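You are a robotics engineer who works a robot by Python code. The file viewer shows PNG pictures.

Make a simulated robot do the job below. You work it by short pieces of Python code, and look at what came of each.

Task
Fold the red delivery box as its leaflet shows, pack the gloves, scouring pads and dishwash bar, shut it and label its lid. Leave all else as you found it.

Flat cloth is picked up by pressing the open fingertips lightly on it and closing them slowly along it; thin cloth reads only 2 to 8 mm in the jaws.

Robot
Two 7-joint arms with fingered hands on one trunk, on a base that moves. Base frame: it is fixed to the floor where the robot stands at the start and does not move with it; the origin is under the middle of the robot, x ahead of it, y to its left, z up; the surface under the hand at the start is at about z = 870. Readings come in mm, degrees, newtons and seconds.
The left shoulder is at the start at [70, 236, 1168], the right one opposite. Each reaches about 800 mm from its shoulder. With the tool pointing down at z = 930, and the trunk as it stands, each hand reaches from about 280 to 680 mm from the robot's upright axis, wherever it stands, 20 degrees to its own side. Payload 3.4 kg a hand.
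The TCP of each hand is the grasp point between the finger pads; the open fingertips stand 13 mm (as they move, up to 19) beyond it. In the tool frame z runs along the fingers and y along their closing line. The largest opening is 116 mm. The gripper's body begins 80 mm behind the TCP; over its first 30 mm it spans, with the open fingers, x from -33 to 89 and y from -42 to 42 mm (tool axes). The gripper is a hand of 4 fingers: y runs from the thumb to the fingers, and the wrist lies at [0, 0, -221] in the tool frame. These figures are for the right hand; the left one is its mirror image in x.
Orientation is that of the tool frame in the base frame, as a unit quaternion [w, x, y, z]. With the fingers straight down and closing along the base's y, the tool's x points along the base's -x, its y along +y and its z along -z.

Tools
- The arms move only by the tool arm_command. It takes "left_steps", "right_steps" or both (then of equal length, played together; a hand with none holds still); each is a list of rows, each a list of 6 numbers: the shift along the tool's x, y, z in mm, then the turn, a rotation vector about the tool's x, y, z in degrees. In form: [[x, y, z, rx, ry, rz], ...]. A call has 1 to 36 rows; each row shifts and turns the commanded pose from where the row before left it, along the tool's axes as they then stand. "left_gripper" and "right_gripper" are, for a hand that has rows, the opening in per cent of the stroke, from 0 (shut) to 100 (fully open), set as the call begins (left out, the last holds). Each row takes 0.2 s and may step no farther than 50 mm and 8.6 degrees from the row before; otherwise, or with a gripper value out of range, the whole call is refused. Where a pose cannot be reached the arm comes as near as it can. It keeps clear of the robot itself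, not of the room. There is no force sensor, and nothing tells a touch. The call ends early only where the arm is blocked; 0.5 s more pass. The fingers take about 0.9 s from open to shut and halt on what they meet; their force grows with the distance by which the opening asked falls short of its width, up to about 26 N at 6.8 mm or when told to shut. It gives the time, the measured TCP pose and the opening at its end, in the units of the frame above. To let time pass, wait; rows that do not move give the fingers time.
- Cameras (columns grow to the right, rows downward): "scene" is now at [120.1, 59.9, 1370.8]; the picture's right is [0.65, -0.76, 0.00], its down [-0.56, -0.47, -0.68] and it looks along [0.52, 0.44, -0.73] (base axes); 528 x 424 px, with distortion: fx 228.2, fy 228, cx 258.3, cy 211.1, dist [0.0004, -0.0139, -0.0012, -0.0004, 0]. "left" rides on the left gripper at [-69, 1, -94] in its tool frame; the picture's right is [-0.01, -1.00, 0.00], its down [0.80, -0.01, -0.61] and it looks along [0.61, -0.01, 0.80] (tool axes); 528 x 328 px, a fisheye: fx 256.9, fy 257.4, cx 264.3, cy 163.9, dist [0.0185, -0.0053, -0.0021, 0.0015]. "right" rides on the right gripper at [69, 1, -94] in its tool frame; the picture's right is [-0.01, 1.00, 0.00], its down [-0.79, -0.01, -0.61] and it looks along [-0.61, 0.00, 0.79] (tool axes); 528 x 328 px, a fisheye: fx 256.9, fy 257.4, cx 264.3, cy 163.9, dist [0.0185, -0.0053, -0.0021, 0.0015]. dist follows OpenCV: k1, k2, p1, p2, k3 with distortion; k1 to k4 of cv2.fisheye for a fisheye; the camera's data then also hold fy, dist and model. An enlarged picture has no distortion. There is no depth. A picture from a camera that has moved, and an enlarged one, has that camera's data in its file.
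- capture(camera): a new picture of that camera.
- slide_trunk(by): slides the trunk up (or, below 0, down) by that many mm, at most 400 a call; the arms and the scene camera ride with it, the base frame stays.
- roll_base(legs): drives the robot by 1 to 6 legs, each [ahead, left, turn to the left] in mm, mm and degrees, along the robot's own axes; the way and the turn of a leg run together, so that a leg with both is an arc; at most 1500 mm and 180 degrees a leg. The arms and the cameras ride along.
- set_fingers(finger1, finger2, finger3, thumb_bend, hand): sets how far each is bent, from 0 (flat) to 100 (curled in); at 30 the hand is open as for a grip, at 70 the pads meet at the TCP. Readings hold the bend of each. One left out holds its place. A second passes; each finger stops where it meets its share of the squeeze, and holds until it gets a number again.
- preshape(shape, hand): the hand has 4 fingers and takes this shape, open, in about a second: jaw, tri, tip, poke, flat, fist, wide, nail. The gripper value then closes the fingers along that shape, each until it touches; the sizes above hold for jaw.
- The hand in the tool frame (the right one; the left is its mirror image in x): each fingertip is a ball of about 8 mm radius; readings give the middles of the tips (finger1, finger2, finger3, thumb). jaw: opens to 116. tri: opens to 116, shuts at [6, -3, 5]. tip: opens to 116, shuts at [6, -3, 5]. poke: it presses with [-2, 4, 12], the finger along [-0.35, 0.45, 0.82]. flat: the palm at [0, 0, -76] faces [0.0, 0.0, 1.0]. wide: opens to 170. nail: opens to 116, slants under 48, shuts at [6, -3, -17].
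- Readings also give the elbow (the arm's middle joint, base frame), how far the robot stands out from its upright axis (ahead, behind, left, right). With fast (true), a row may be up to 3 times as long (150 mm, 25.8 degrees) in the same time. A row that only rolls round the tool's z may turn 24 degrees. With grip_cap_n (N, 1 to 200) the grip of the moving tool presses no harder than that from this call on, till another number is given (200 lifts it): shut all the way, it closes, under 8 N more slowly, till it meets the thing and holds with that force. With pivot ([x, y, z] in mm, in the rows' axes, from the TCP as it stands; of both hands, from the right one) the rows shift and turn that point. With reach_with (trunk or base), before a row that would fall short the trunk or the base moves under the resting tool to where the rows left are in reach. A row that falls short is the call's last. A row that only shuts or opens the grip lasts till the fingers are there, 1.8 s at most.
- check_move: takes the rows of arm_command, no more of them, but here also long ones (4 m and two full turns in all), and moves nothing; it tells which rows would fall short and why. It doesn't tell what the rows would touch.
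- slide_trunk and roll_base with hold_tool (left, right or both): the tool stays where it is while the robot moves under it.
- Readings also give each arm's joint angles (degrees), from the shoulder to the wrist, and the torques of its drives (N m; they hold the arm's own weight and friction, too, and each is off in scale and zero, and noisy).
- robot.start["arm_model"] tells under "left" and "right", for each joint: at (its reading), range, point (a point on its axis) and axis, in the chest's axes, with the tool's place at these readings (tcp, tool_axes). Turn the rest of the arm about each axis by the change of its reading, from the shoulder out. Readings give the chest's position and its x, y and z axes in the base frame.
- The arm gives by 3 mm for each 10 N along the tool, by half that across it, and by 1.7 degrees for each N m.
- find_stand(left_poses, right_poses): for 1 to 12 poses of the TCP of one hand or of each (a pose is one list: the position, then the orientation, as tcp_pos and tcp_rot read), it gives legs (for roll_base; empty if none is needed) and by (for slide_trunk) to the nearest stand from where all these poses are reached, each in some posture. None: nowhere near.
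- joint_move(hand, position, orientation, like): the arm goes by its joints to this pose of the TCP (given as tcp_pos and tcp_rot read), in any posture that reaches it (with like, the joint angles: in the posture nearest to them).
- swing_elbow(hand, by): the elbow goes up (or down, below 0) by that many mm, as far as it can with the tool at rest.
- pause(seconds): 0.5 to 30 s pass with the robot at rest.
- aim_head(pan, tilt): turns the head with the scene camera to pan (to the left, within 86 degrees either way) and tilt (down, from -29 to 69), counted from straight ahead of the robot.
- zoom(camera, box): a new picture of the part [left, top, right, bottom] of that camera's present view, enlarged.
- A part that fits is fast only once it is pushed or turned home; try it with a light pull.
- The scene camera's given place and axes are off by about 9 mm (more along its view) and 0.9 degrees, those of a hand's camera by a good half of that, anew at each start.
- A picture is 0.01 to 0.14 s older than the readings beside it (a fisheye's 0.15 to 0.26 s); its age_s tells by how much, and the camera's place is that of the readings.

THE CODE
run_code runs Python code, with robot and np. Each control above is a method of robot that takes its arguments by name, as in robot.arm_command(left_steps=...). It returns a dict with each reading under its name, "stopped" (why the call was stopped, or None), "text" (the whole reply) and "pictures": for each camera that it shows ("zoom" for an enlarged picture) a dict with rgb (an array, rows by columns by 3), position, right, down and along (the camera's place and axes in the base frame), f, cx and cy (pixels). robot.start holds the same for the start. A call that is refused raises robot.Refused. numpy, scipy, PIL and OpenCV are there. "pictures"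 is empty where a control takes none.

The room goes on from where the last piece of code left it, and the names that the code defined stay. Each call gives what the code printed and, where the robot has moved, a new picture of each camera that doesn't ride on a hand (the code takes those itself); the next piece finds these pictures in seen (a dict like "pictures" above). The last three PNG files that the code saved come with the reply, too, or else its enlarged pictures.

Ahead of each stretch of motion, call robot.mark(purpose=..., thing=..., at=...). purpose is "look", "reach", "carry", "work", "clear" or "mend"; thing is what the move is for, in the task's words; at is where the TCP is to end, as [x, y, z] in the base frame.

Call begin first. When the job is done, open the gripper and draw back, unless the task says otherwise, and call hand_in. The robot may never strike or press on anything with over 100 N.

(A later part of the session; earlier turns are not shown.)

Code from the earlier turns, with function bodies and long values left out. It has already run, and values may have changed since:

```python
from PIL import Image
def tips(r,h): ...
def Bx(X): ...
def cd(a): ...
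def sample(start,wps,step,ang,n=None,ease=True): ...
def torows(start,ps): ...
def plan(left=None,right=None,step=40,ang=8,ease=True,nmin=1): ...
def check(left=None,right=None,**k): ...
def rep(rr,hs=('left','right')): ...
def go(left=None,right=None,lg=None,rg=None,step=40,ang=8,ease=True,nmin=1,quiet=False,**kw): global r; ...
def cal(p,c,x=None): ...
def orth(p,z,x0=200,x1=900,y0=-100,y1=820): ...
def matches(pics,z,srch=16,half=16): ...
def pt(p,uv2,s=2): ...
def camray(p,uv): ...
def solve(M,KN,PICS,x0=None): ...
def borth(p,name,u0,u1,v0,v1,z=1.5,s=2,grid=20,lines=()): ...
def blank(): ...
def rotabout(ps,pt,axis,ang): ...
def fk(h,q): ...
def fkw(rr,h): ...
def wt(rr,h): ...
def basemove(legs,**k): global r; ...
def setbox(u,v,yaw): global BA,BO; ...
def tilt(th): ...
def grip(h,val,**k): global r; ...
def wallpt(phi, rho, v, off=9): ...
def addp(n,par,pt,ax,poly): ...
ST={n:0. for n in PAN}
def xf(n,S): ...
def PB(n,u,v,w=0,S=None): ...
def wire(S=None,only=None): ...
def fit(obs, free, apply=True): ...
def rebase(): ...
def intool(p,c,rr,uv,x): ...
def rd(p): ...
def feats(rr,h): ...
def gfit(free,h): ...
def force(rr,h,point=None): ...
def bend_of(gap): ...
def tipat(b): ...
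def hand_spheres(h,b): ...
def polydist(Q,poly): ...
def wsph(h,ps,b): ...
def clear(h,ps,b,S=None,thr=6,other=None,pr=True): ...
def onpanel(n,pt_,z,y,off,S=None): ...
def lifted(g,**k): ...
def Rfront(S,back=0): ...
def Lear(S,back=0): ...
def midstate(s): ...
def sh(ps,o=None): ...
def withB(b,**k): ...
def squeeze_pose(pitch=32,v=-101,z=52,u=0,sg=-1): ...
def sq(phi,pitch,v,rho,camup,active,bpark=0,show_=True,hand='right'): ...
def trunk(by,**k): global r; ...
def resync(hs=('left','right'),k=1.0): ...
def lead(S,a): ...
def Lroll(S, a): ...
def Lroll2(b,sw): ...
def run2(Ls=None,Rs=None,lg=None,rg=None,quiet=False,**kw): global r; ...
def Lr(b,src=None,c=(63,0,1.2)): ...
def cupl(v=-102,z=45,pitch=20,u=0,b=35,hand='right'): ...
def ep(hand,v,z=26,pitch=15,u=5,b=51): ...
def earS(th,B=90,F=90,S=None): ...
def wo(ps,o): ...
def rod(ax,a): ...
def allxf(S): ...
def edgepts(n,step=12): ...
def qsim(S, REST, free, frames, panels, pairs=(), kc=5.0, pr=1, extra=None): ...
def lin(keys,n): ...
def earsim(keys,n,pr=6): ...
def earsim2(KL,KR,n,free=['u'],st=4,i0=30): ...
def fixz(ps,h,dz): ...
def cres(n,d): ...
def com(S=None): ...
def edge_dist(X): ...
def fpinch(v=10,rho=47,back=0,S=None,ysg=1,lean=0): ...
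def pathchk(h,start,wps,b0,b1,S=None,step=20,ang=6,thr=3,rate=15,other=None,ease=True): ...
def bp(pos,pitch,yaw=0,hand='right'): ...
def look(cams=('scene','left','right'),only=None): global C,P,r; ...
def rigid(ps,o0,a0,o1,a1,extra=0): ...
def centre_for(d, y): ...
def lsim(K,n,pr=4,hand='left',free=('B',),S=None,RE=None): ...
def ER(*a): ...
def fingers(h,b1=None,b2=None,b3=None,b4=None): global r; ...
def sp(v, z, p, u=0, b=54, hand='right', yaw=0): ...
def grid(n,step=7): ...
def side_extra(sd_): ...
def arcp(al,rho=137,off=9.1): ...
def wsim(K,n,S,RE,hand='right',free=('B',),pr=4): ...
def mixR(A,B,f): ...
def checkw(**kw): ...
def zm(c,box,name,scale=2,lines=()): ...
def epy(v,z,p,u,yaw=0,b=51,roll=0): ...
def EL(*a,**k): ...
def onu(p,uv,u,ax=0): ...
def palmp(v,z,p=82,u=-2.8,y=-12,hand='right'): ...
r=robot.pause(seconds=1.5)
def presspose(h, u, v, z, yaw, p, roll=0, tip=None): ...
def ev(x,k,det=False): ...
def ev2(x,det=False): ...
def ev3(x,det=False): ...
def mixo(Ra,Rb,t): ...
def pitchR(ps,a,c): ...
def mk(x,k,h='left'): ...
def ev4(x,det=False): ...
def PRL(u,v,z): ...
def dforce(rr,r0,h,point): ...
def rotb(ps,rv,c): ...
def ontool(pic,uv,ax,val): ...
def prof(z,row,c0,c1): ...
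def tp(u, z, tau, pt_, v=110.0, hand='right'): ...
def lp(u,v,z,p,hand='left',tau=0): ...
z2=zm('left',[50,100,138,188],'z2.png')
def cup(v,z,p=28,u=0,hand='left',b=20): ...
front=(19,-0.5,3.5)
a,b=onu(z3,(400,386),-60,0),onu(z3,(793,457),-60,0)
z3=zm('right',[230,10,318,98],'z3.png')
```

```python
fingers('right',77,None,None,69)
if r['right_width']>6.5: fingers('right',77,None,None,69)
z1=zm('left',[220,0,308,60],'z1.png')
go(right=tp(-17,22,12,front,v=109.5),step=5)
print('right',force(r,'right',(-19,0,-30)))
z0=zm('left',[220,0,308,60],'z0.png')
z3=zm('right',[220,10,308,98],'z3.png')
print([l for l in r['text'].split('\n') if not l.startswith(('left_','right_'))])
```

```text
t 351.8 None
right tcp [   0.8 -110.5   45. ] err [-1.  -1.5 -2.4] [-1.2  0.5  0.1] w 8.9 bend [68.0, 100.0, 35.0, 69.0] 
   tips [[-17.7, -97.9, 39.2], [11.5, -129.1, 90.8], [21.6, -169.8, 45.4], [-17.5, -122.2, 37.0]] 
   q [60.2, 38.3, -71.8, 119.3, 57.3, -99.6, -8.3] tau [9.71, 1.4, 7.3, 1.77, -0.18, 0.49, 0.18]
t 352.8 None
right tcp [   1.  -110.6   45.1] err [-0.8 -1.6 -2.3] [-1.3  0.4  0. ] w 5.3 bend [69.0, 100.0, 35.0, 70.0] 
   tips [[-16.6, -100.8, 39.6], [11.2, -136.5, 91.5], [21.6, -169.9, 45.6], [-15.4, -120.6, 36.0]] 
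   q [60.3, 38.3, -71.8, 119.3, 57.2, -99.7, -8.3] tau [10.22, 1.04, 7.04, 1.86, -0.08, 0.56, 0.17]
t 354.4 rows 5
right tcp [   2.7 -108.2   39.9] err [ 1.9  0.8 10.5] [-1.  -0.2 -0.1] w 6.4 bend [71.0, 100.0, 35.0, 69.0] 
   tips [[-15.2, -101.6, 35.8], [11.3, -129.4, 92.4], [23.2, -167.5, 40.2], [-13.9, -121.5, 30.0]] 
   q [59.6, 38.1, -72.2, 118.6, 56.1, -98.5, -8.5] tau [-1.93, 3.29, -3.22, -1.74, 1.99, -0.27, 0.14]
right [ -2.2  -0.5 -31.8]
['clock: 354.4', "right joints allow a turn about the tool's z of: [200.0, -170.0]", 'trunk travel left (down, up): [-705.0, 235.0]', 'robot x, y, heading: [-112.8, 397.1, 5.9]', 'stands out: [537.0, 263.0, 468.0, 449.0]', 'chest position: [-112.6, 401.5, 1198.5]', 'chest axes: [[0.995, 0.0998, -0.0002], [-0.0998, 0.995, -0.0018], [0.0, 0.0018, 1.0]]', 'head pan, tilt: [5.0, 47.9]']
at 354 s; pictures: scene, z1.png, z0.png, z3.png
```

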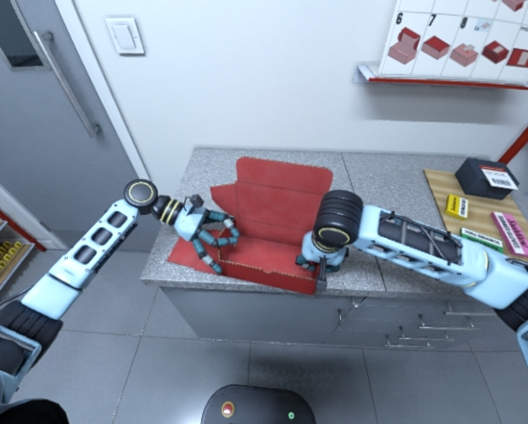

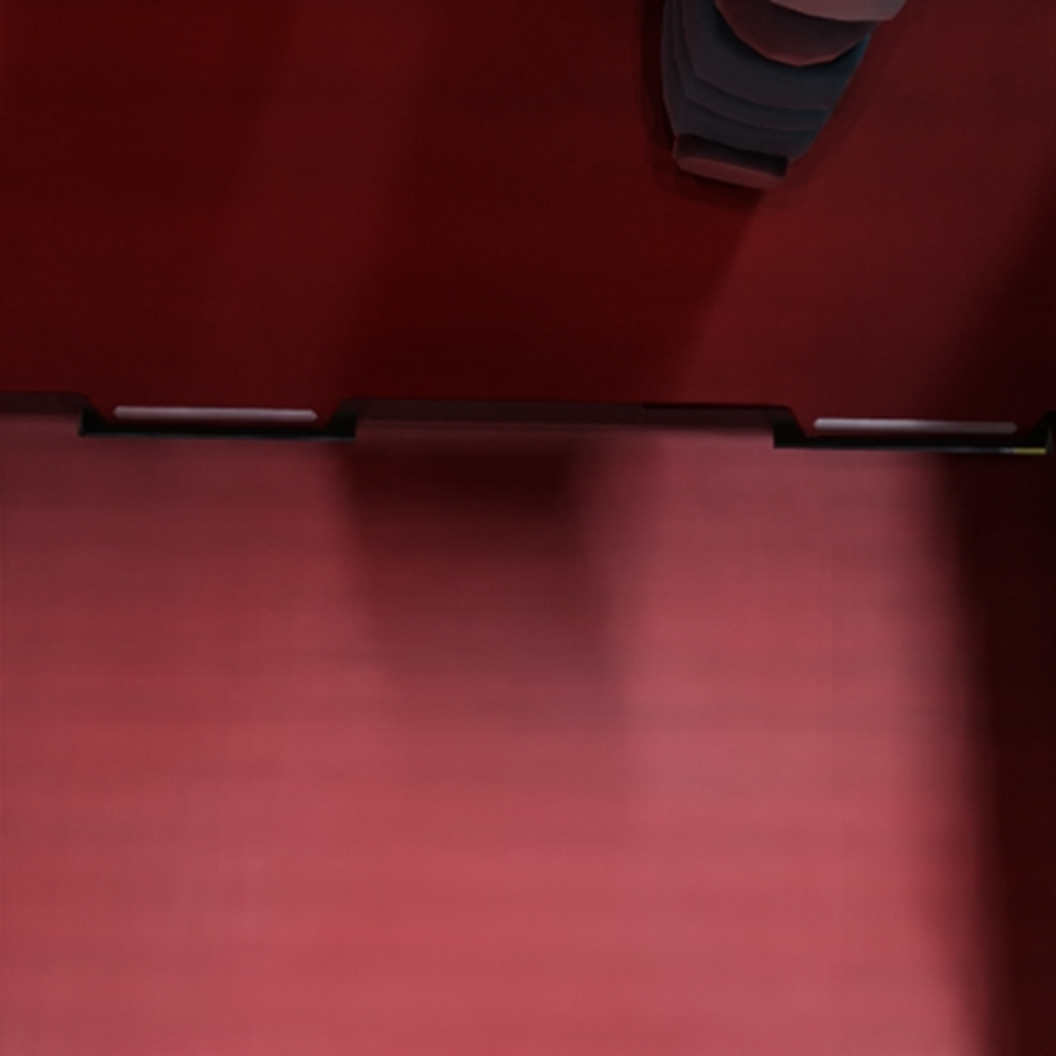

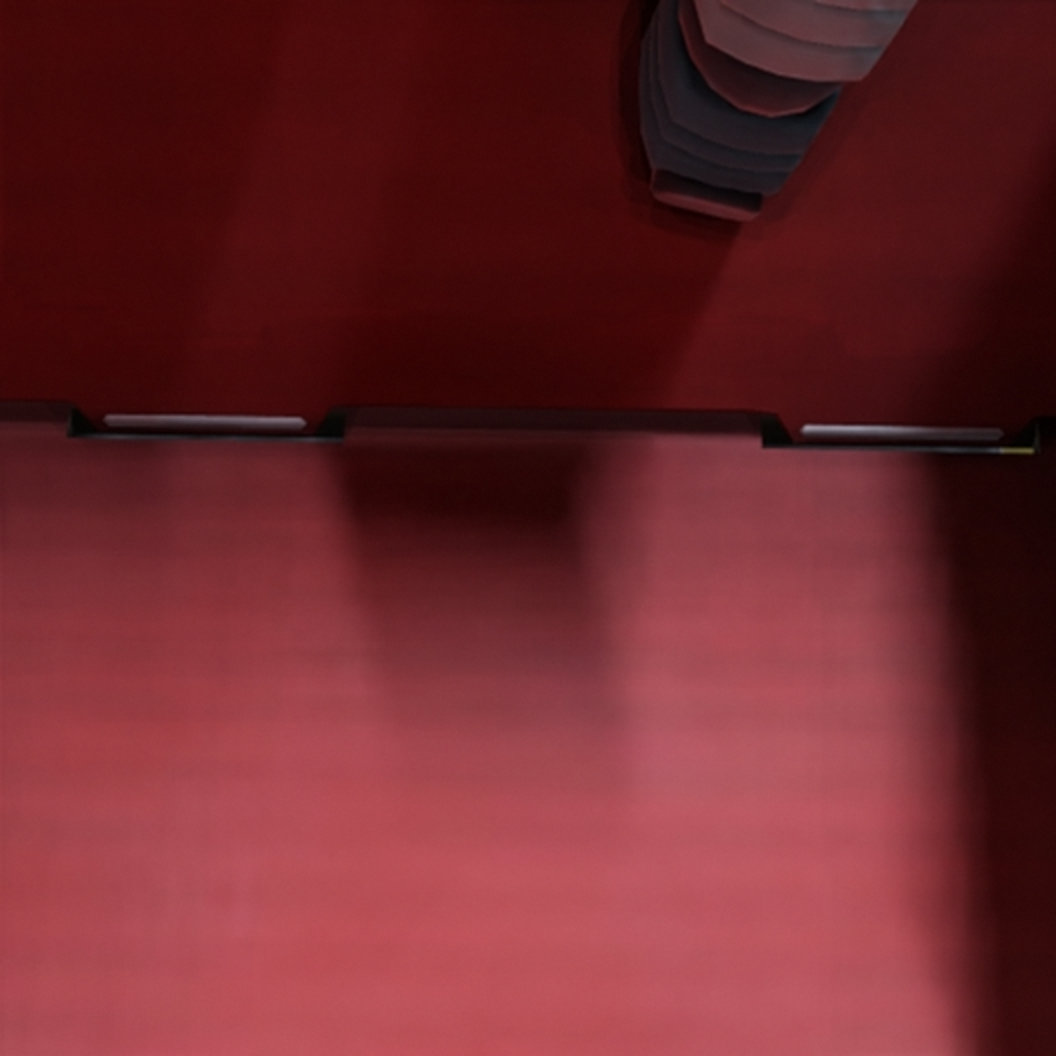

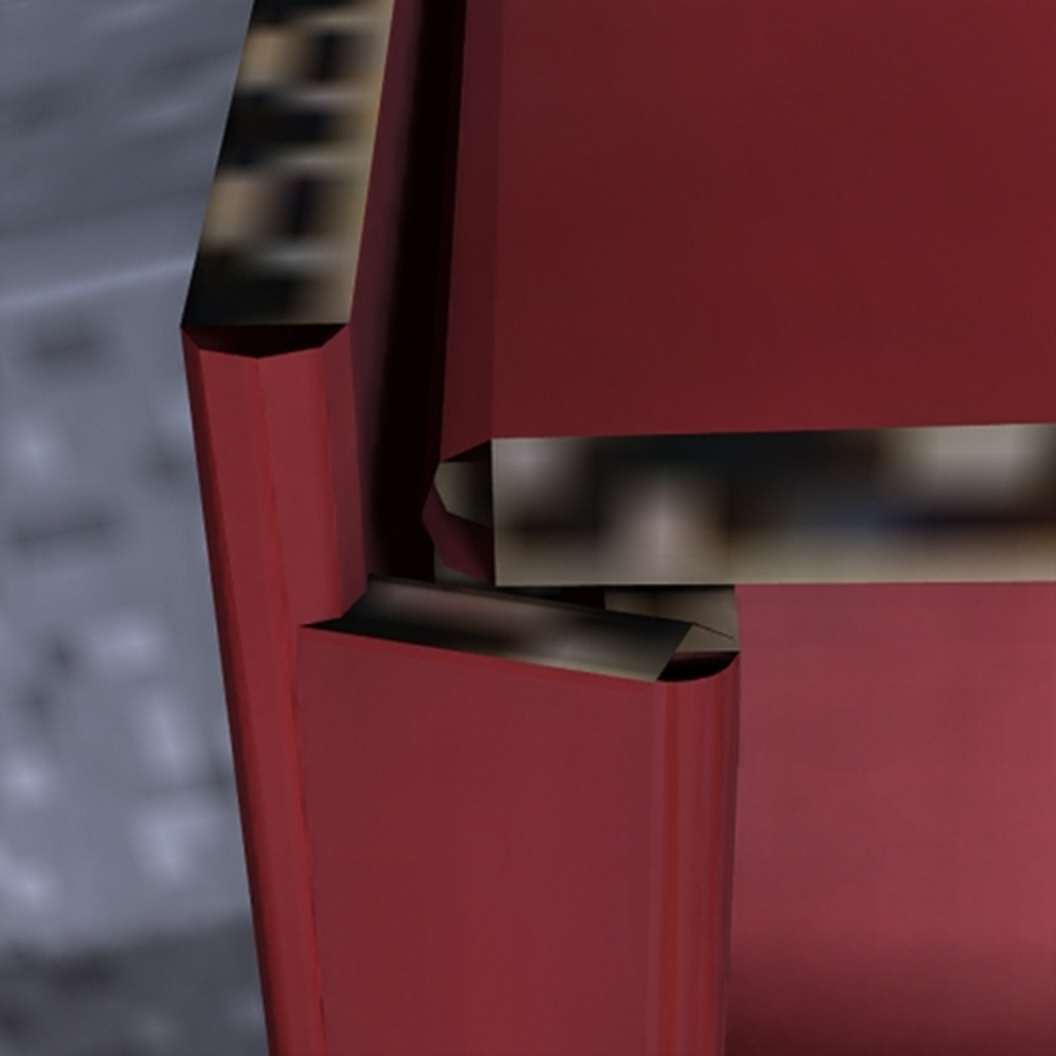

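```python
a,b=onu(z3,(300,627),-60,0),onu(z3,(655,681),-60,0); print(a,b,np.degrees(np.arctan2(b[2]-a[2],b[1]-a[1])))
go(left=cup(109,50,u=0),step=3)
fingers('right',66,None,None,68)
print('right',force(r,'right',(-19,0,-30)))
z0=zm('left',[220,0,308,60],'z0.png')
z3=zm('right',[220,10,308,98],'z3.png')
zs=zm('scene',[205,135,365,295],'zs.png',lines=wire(dict(ST,F=90,B=90),only=['F','B','lid','tuck']))
```

```text
[ -60.         -112.89331801   70.58557676] [ -60.         -106.3310246    72.81004084] 18.725457714816528
t 355.8 rows 1
left tcp [ -4.3 100.3  66.4] err [-4.3 -0.7 -0.8] [-0.  -0.4  0.7] w 1.4 bend [70.0, 19.0, 18.0, 70.0] 
   tips [[3.2, 87.7, 81.6], [71.6, 110.2, 50.5], [-81.4, 108.6, 49.9], [-12.3, 87.9, 80.9]] 
   q [25.4, 37.5, -26.2, 93.2, 103.3, -81.7, 16.3] tau [7.99, 3.84, 4.1, 4.93, 0.63, 0.09, 0.02]
t 357.1 None
right tcp [   0.7 -110.6   40.2] err [-0.1 -1.6 10.8] [-0.9 -0.4  0.2] w 14.6 bend [67.0, 100.0, 35.0, 67.0] 
   tips [[-17.2, -96.4, 35.4], [8.9, -132.1, 93.4], [21.5, -169.8, 40.5], [-15.4, -124.7, 30.8]] 
   q [59.6, 38.1, -72.4, 118.8, 55.6, -98.5, -8.4] tau [-1.4, 3.25, -2.84, -1.26, 2.13, -0.34, 0.18]
right [ -3.5  -0.9 -29.7]
at 357 s; pictures: scene, z0.png, z3.png, zs.png
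```

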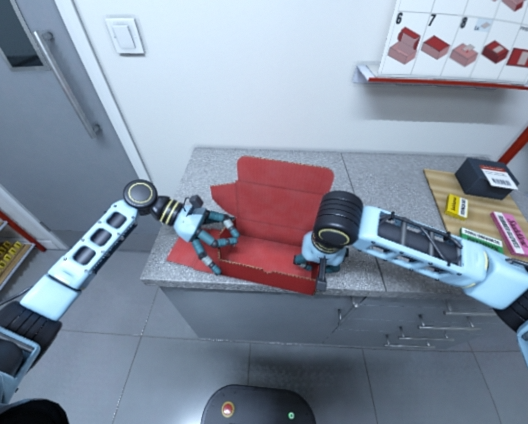

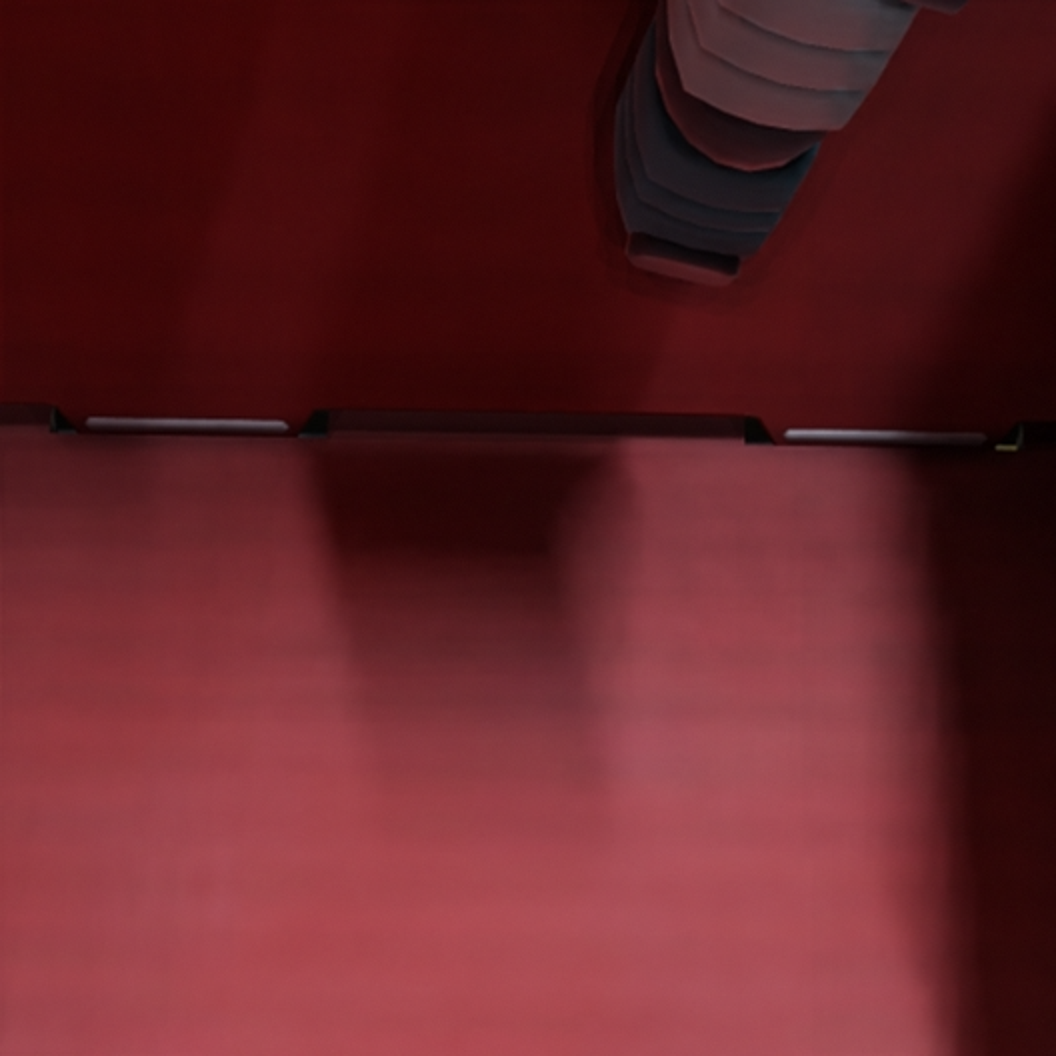

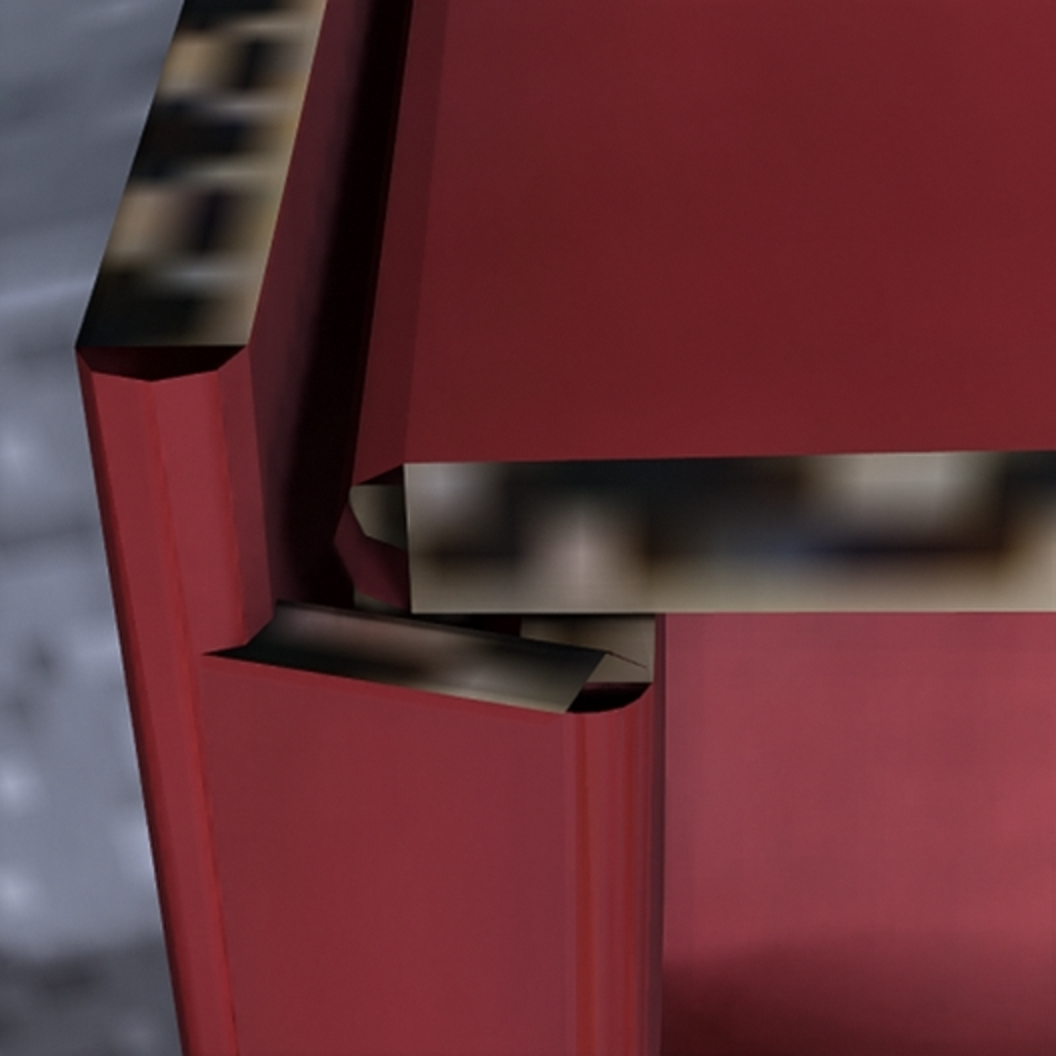

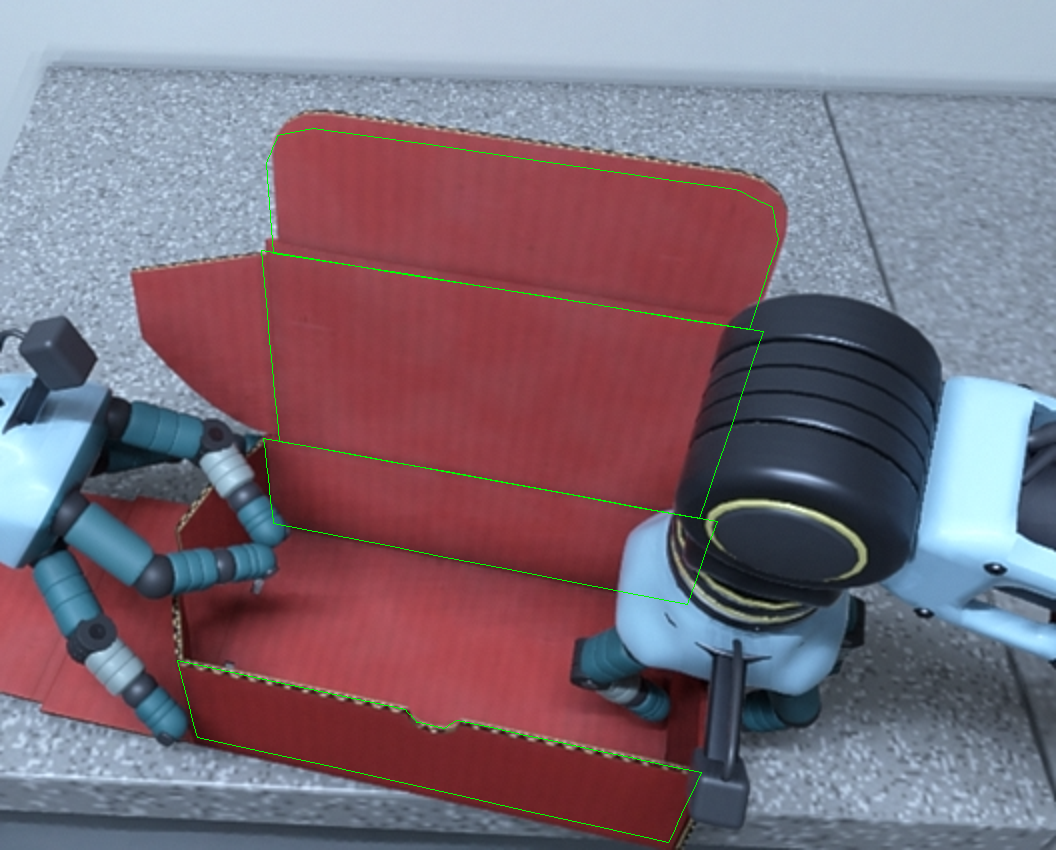

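```python
go(right=tp(-17,37,12,front,v=109.5),step=8)
z3=zm('right',[220,10,308,98],'z3a.png')
fingers('right',73,None,None,68)
print('right',force(r,'right',(-19,0,-30)))
z0=zm('left',[220,0,308,60],'z0.png')
z3=zm('right',[220,10,308,98],'z3.png')
```

```text
t 358.2 rows 2
right tcp [   0.8 -110.2   44. ] err [-0.1 -1.2 -0.4] [-1.1  0.3  0. ] w 16.4 bend [67.0, 100.0, 35.0, 65.0] 
   tips [[-17.1, -96.0, 39.4], [10.8, -129.5, 90.5], [21.4, -169.5, 44.3], [-16.0, -127.5, 35.2]] 
   q [60.0, 38.3, -71.7, 119.3, 56.9, -99.4, -8.2] tau [9.1, 1.46, 5.99, 0.75, -0.02, -0.01, 0.12]
t 359.6 None
right tcp [   0.8 -109.8   44.1] err [-0.1 -0.8 -0.3] [-1.1  0.4  0. ] w 6.0 bend [70.0, 100.0, 35.0, 67.0] 
   tips [[-17.1, -103.0, 36.4], [11.2, -129.5, 89.9], [21.4, -169.1, 44.4], [-16.5, -123.6, 35.8]] 
   q [60.0, 38.2, -71.7, 119.2, 57.0, -99.5, -8.3] tau [8.6, 2.06, 5.91, 0.71, -0.07, -0.3, 0.16]
right [ 0.2 -1.8 -4.3]
at 360 s; pictures: scene, z3a.png, z0.png, z3.png
```

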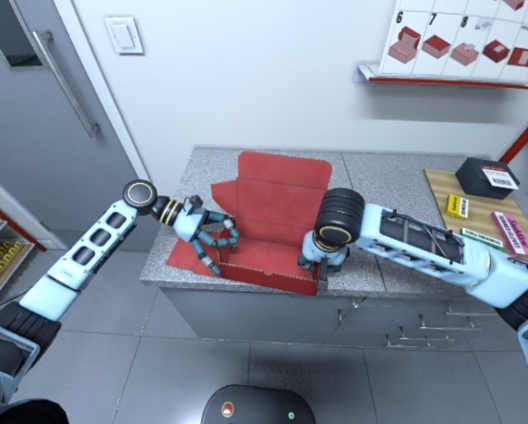

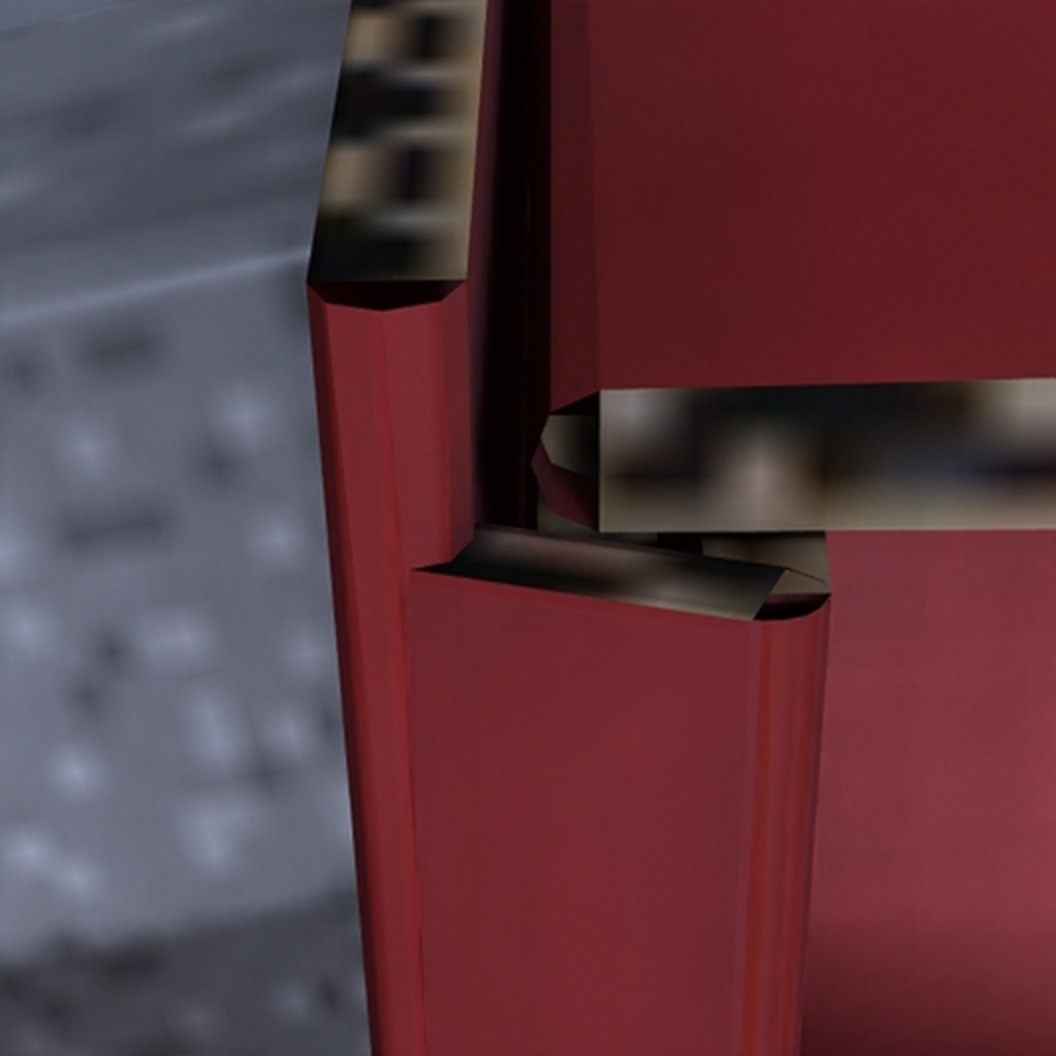

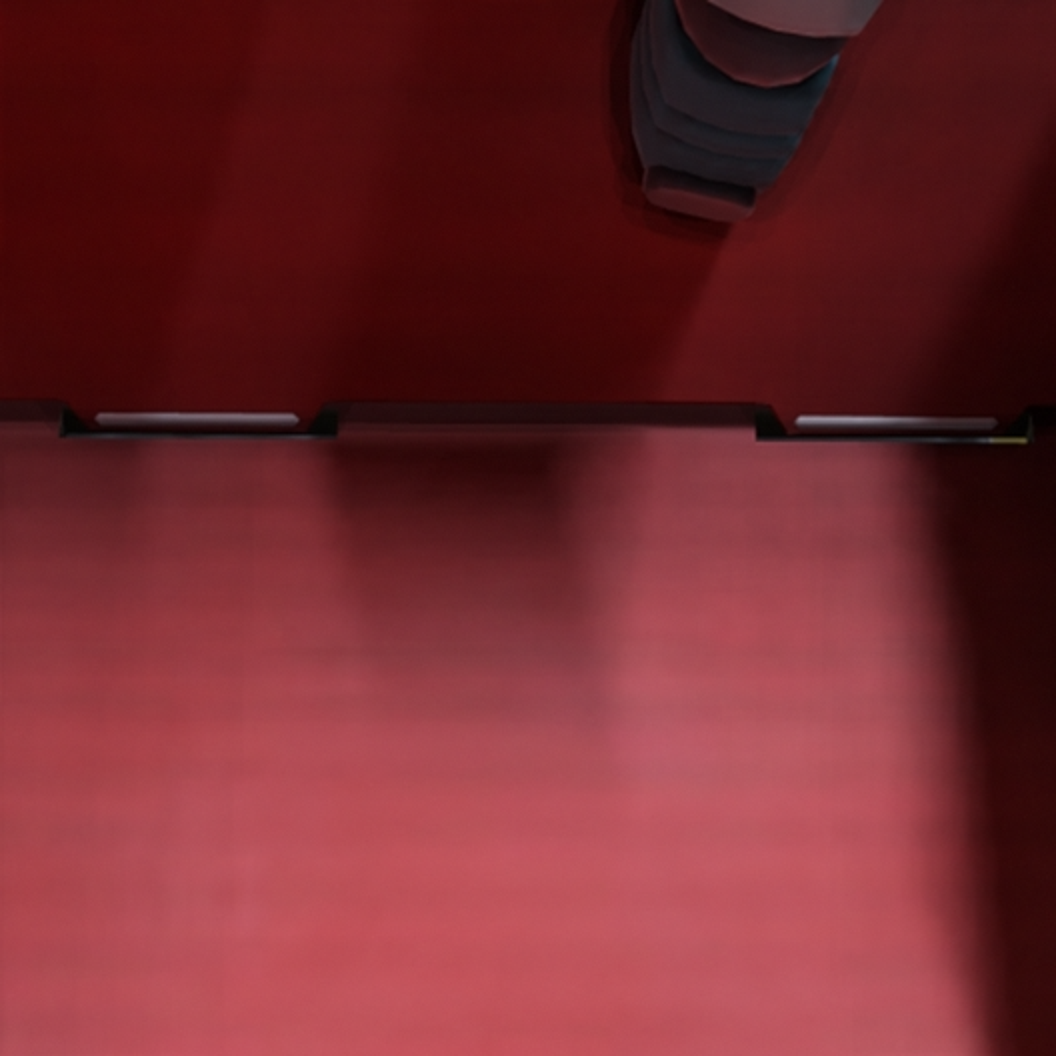

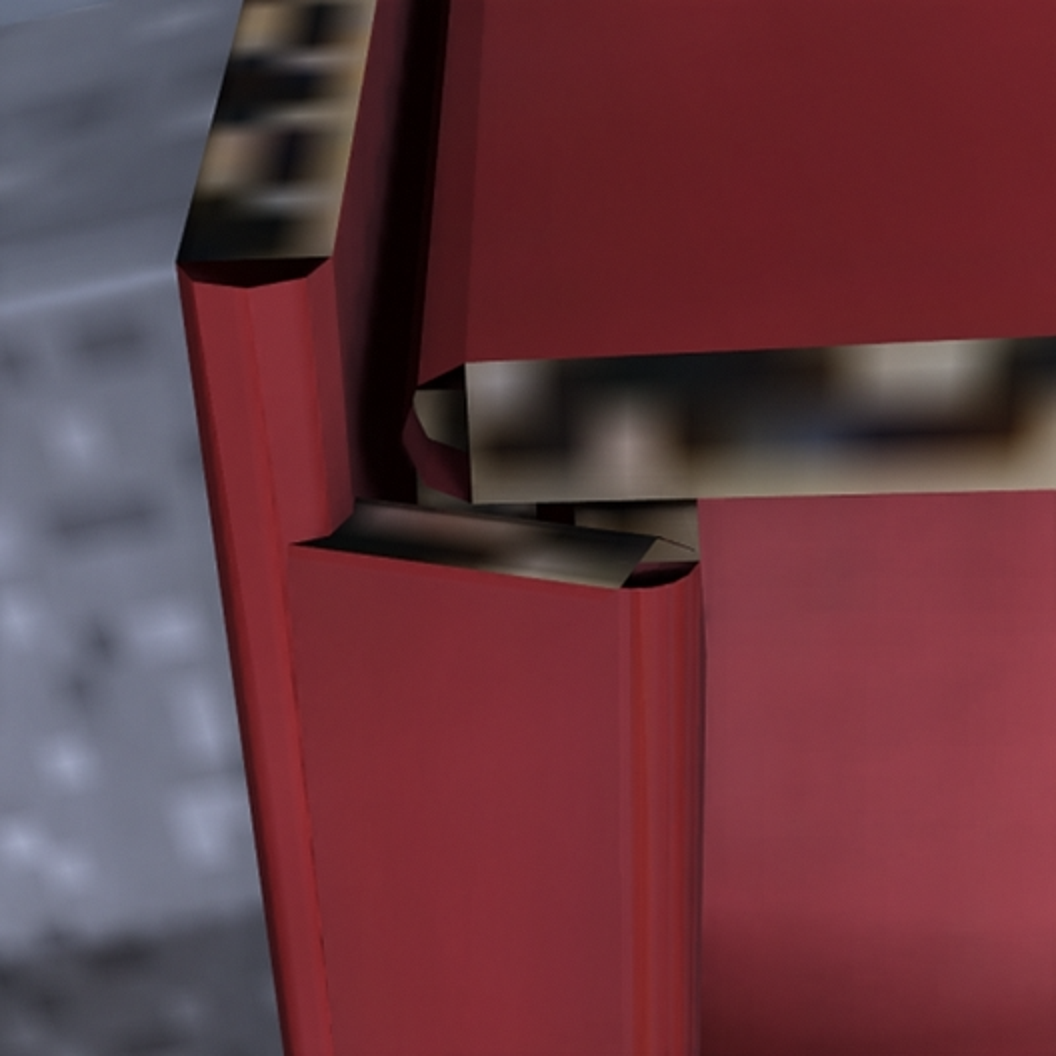

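```python
def tabm(z,lip,edge,stripe):
    L=onu(z,lip,2.3,2); E=onu(z,edge,L[1],1); S_=onu(z,stripe,L[1],1); c=Bx(z['position'])
    print('lip',L.round(2),'edge h',(E[2]-2.3).round(2),'u',E[0].round(1),'stripe h',(S_[2]-2.3).round(2),S_[0].round(1),'elev',np.degrees(np.arctan2(c[2],c[1]-L[1])).round(1),'f',z['f'])
tabm(z2,(705,503),(668,500),(703,523))
tabm(z0,(336,436),(340,402),(295,419))
zs=zm('scene',[205,135,365,295],'zs.png',lines=wire(dict(ST,F=90,B=90),only=['F','B','lid','tuck']))
rep(r)
im=Image.fromarray(z2['rgb'].astype(np.uint8)).crop((300,205,400,305)).resize((1000,1000),Image.BICUBIC); im=im.point(lambda x:min(255,int(255*(x/255)**0.5))); im.save('a.png')
im=Image.fromarray(z0['rgb'].astype(np.uint8)).crop((120,170,220,250)).resize((1000,800),Image.BICUBIC); im=im.point(lambda x:min(255,int(255*(x/255)**0.5))); im.save('b.png')
```

```text
lip [  23.35 -102.52    2.3 ] edge h 2.75 u 21.5 stripe h 0.95 24.8 elev 32.4 f 906.9
lip [ 15.81 -99.19   2.3 ] edge h 3.29 u 15.2 stripe h 1.56 19.6 elev 34.4 f 1323.8
left tcp [-3.  99.2 66. ] err [-3.  -1.8 -1.2] [-0.  -0.2  0.7] w 1.4 bend [70.0, 19.0, 18.0, 70.0] 
   tips [[4.5, 86.6, 81.2], [73.6, 109.2, 49.0], [-80.1, 107.6, 49.7], [-11.0, 86.7, 80.5]] 
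   q [25.2, 37.6, -26.1, 93.7, 103.3, -81.6, 16.5] tau [7.09, 4.71, 4.54, 4.84, 0.57, 0.13, 0.05]
right tcp [   0.8 -109.8   44.1] err [-0.1 -0.8 -0.3] [-1.1  0.4  0. ] w 6.0 bend [70.0, 100.0, 35.0, 67.0] 
   tips [[-17.1, -103.0, 36.4], [11.2, -129.5, 89.9], [21.4, -169.1, 44.4], [-16.5, -123.6, 35.8]] 
   q [60.0, 38.2, -71.7, 119.2, 57.0, -99.5, -8.3] tau [8.6, 2.06, 5.91, 0.71, -0.07, -0.3, 0.16]
at 360 s; pictures: zs.png, a.png, b.png
```

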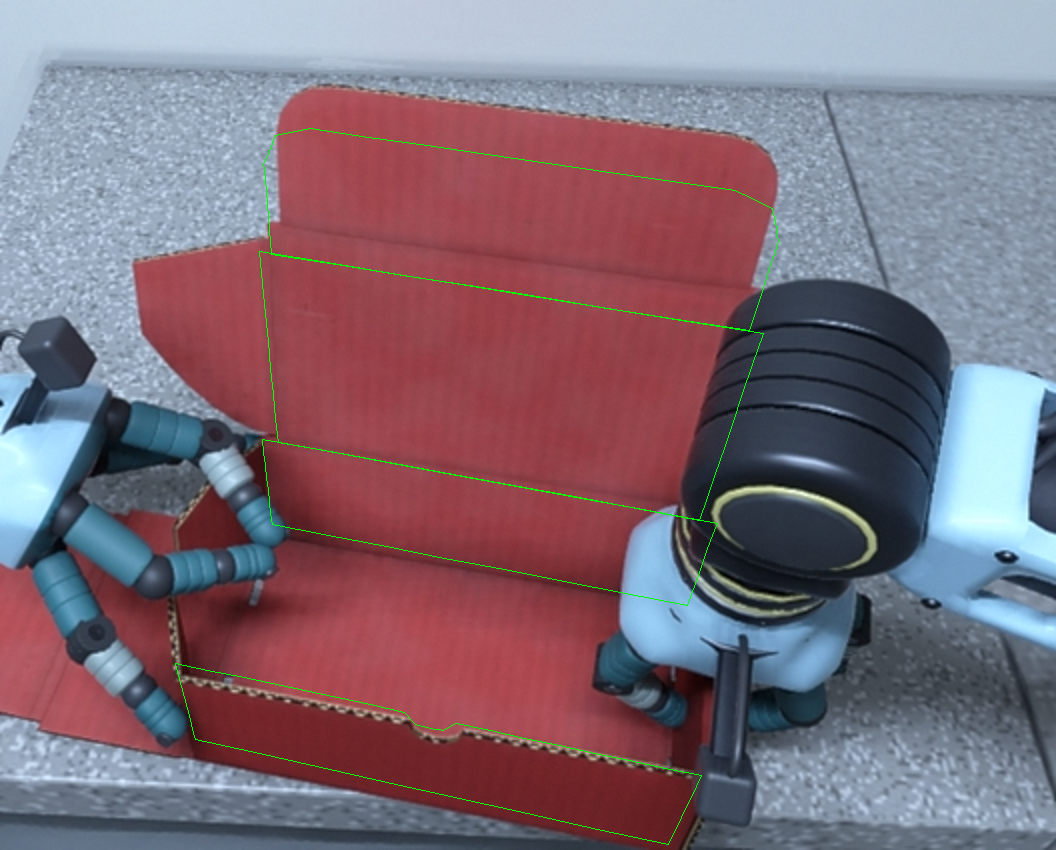

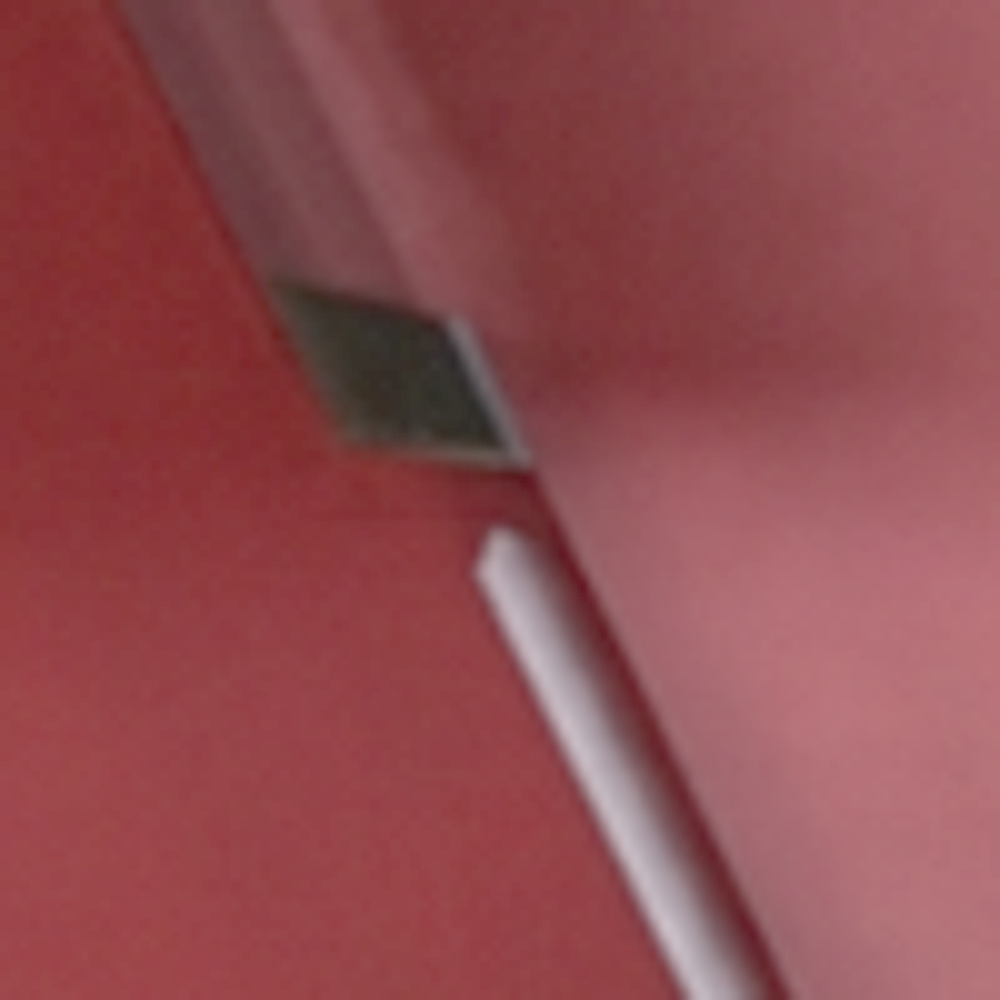

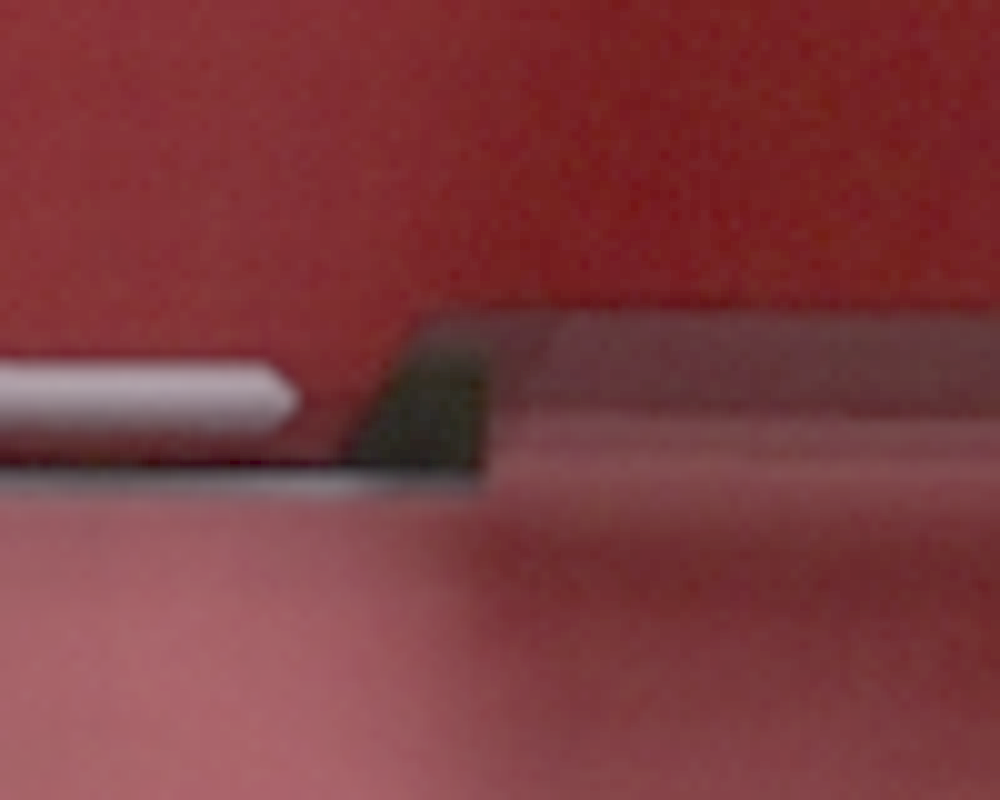

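```python
look(('left',),only=())
z4=zm('left',[180,175,268,263],'z4.png')
z5=zm('scene',[160,225,200,275],'z5.png')
```

```text
at 360 s; pictures: left.png, z4.png, z5.png
```

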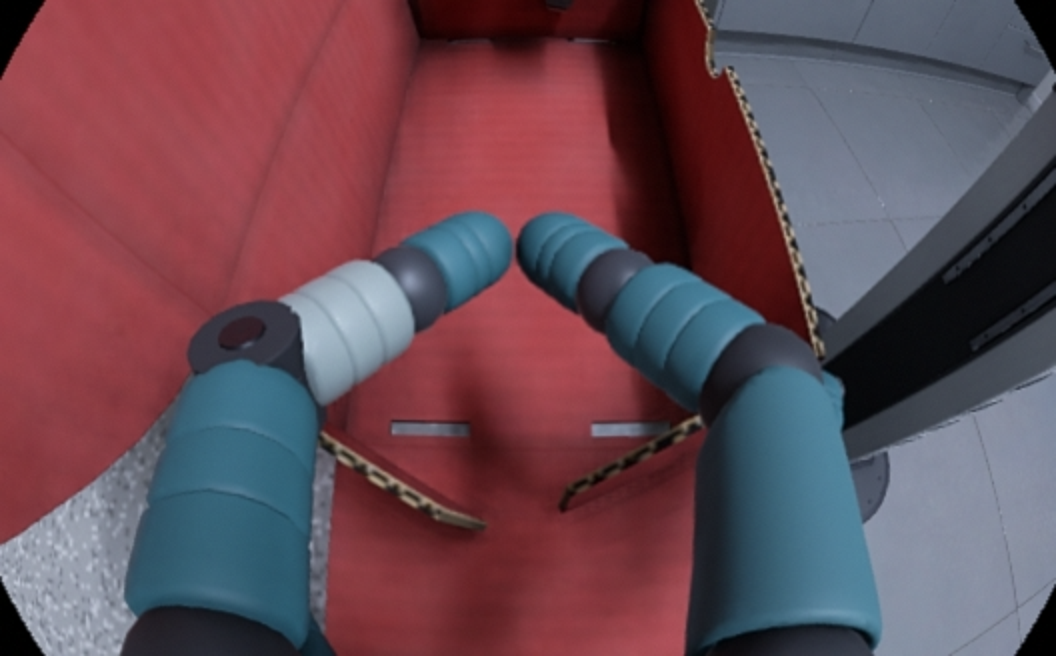

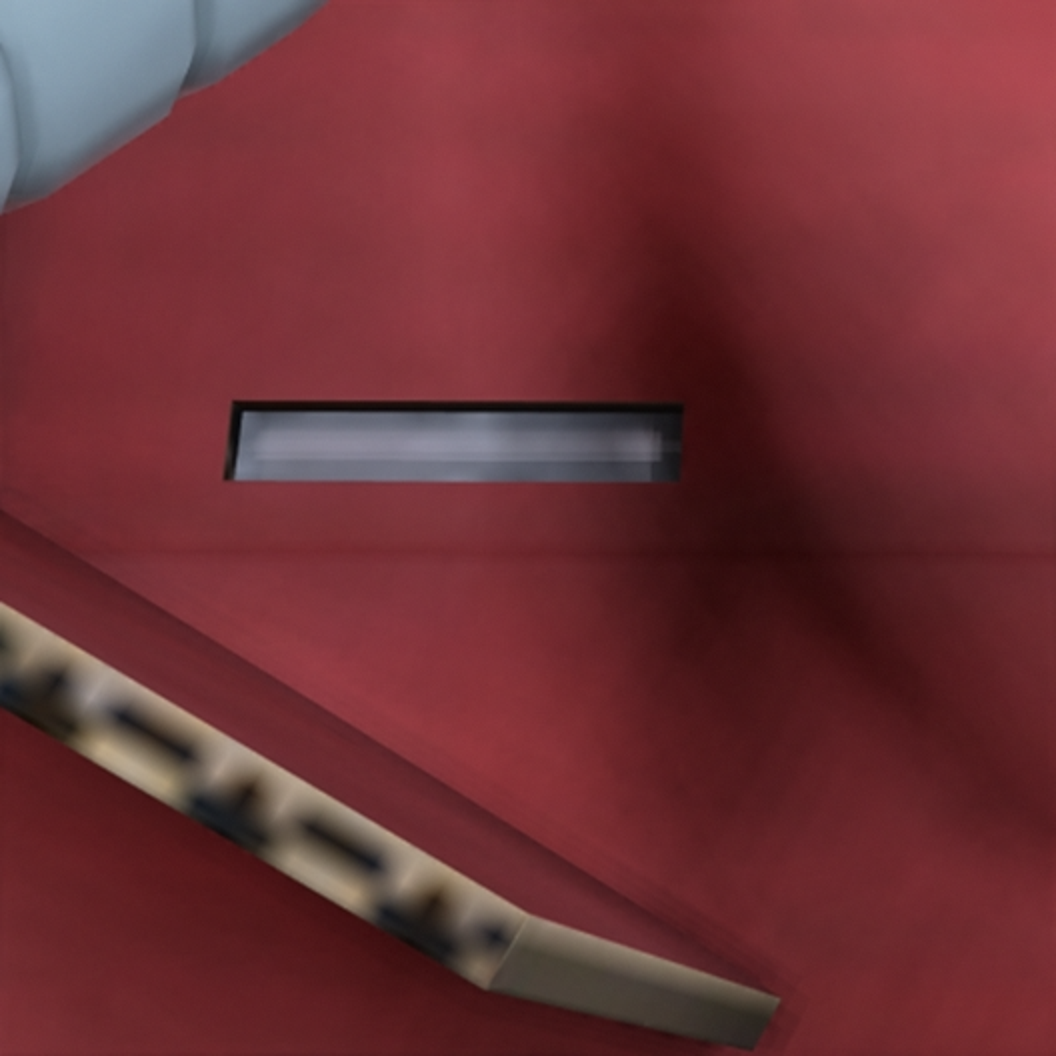

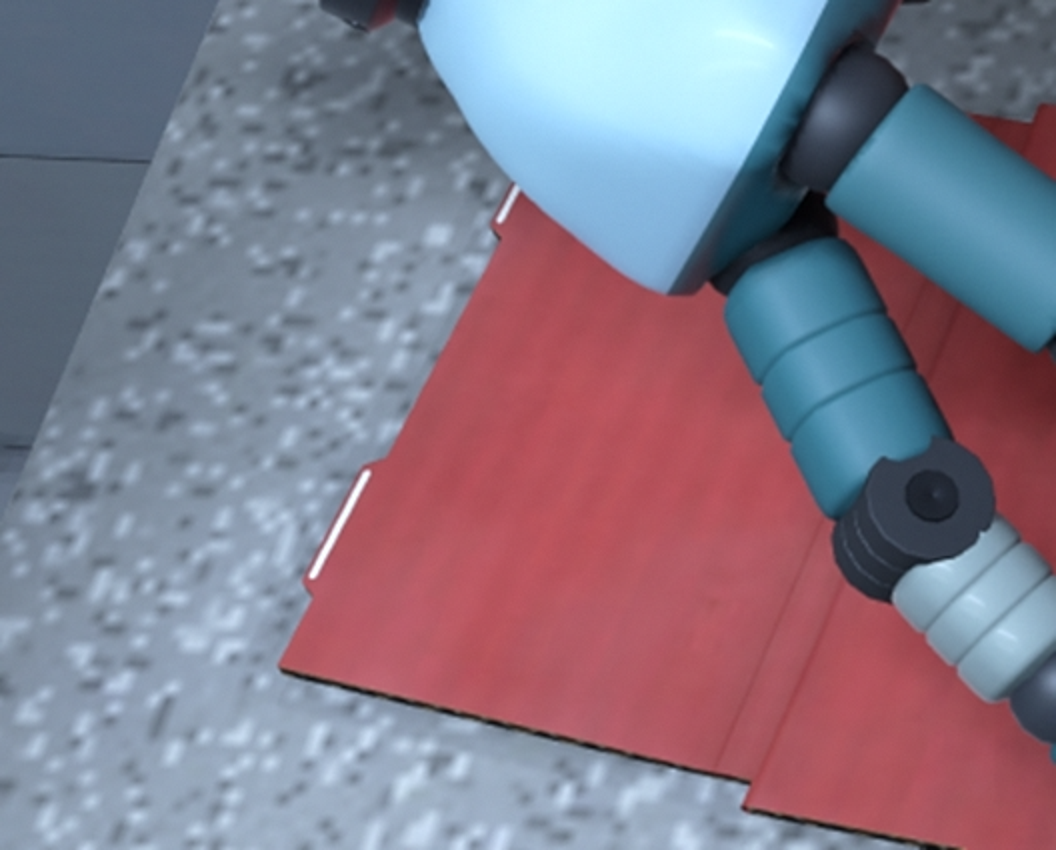

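```python
Lc=cup(109,37,u=3.5)
Lr=rotb(Lc,[0,-13,0],[3.5,109,37])
_,Cc,_=wsph('left',Lr,[70,19,19,70]); print(Bx(Lr[0]+tips({'left_tcp_pos':[0,0,0],'left_tcp_rot':[1,0,0,0],'left_fingertips':r['left_fingertips']},'left')@Lr[1].T).round(1))
clear('left',Lr,[70,19,19,70],S=dict(ST,F=87,B=87),thr=6)
check(left=Lr)
robot.mark(purpose='mend',thing='front and back walls of the red box (hold them upright)',at=[float(x) for x in Lr[0]])
go(left=Lr,step=6,ang=3)
fingers('right',67,None,None,68)
print('right',force(r,'right',(-19,0,-30)))
look(('left',),only=())
z3=zm('right',[220,10,308,98],'z3.png')
zs=zm('scene',[205,135,365,295],'zs.png',lines=wire(dict(ST,F=90,B=90),only=['F','B','lid','tuck']))
```

```text
[[  3.4  88.3  70.2]
 [ 78.2 110.1  54.1]
 [-71.9 110.3  20.9]
 [-11.5  88.6  66.1]]
left {'tip3/F': -1.5, 'fin3/F': -2.3, 'tip2/B': 3.6, 'fin2/B': 0.5, 'tip3/eFL': -1.5, 'fin3/eFL': -2.3, 'fin4/eFL': -4.7, 'prox4/eFL': 5.5, 'tip2/eBL': 3.6, 'fin2/eBL': 0.5}
2 rows: every row is in reach
left fingertips at the last pose, as now bent (base frame): [[327.0, 530.0, 940.0], [403.0, 549.0, 925.0], [253.0, 555.0, 890.0], [312.0, 531.0, 936.0]]
t 361.5 rows 6
left tcp [ -4.1 102.   55. ] err [-3.8  1.   1.2] [0.2 0.1 0.5] w 1.3 bend [70.0, 19.0, 19.0, 70.0] 
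   tips [[-0.2, 89.3, 71.3], [74.3, 111.8, 55.1], [-74.3, 110.3, 21.7], [-15.0, 88.0, 66.8]] 
   q [18.9, 38.6, -23.0, 97.8, 101.1, -75.5, 4.6] tau [5.45, 5.32, 1.82, 2.68, -0.88, 0.18, -0.2]
t 362.9 None
right tcp [   0.4 -110.4   43.8] err [-0.4 -1.4 -0.6] [-1.2  0.4  0.1] w 8.2 bend [69.0, 100.0, 35.0, 67.0] 
   tips [[-16.9, -100.8, 35.1], [10.0, -133.2, 91.0], [21.1, -169.7, 44.2], [-16.5, -123.3, 36.1]] 
   q [60.0, 38.2, -71.8, 119.1, 56.9, -99.4, -8.4] tau [8.58, 1.09, 6.32, 1.15, -0.04, 0.19, 0.21]
right [ 0.3  0.7 -3.9]
at 363 s; pictures: scene, left.png, z3.png, zs.png
```

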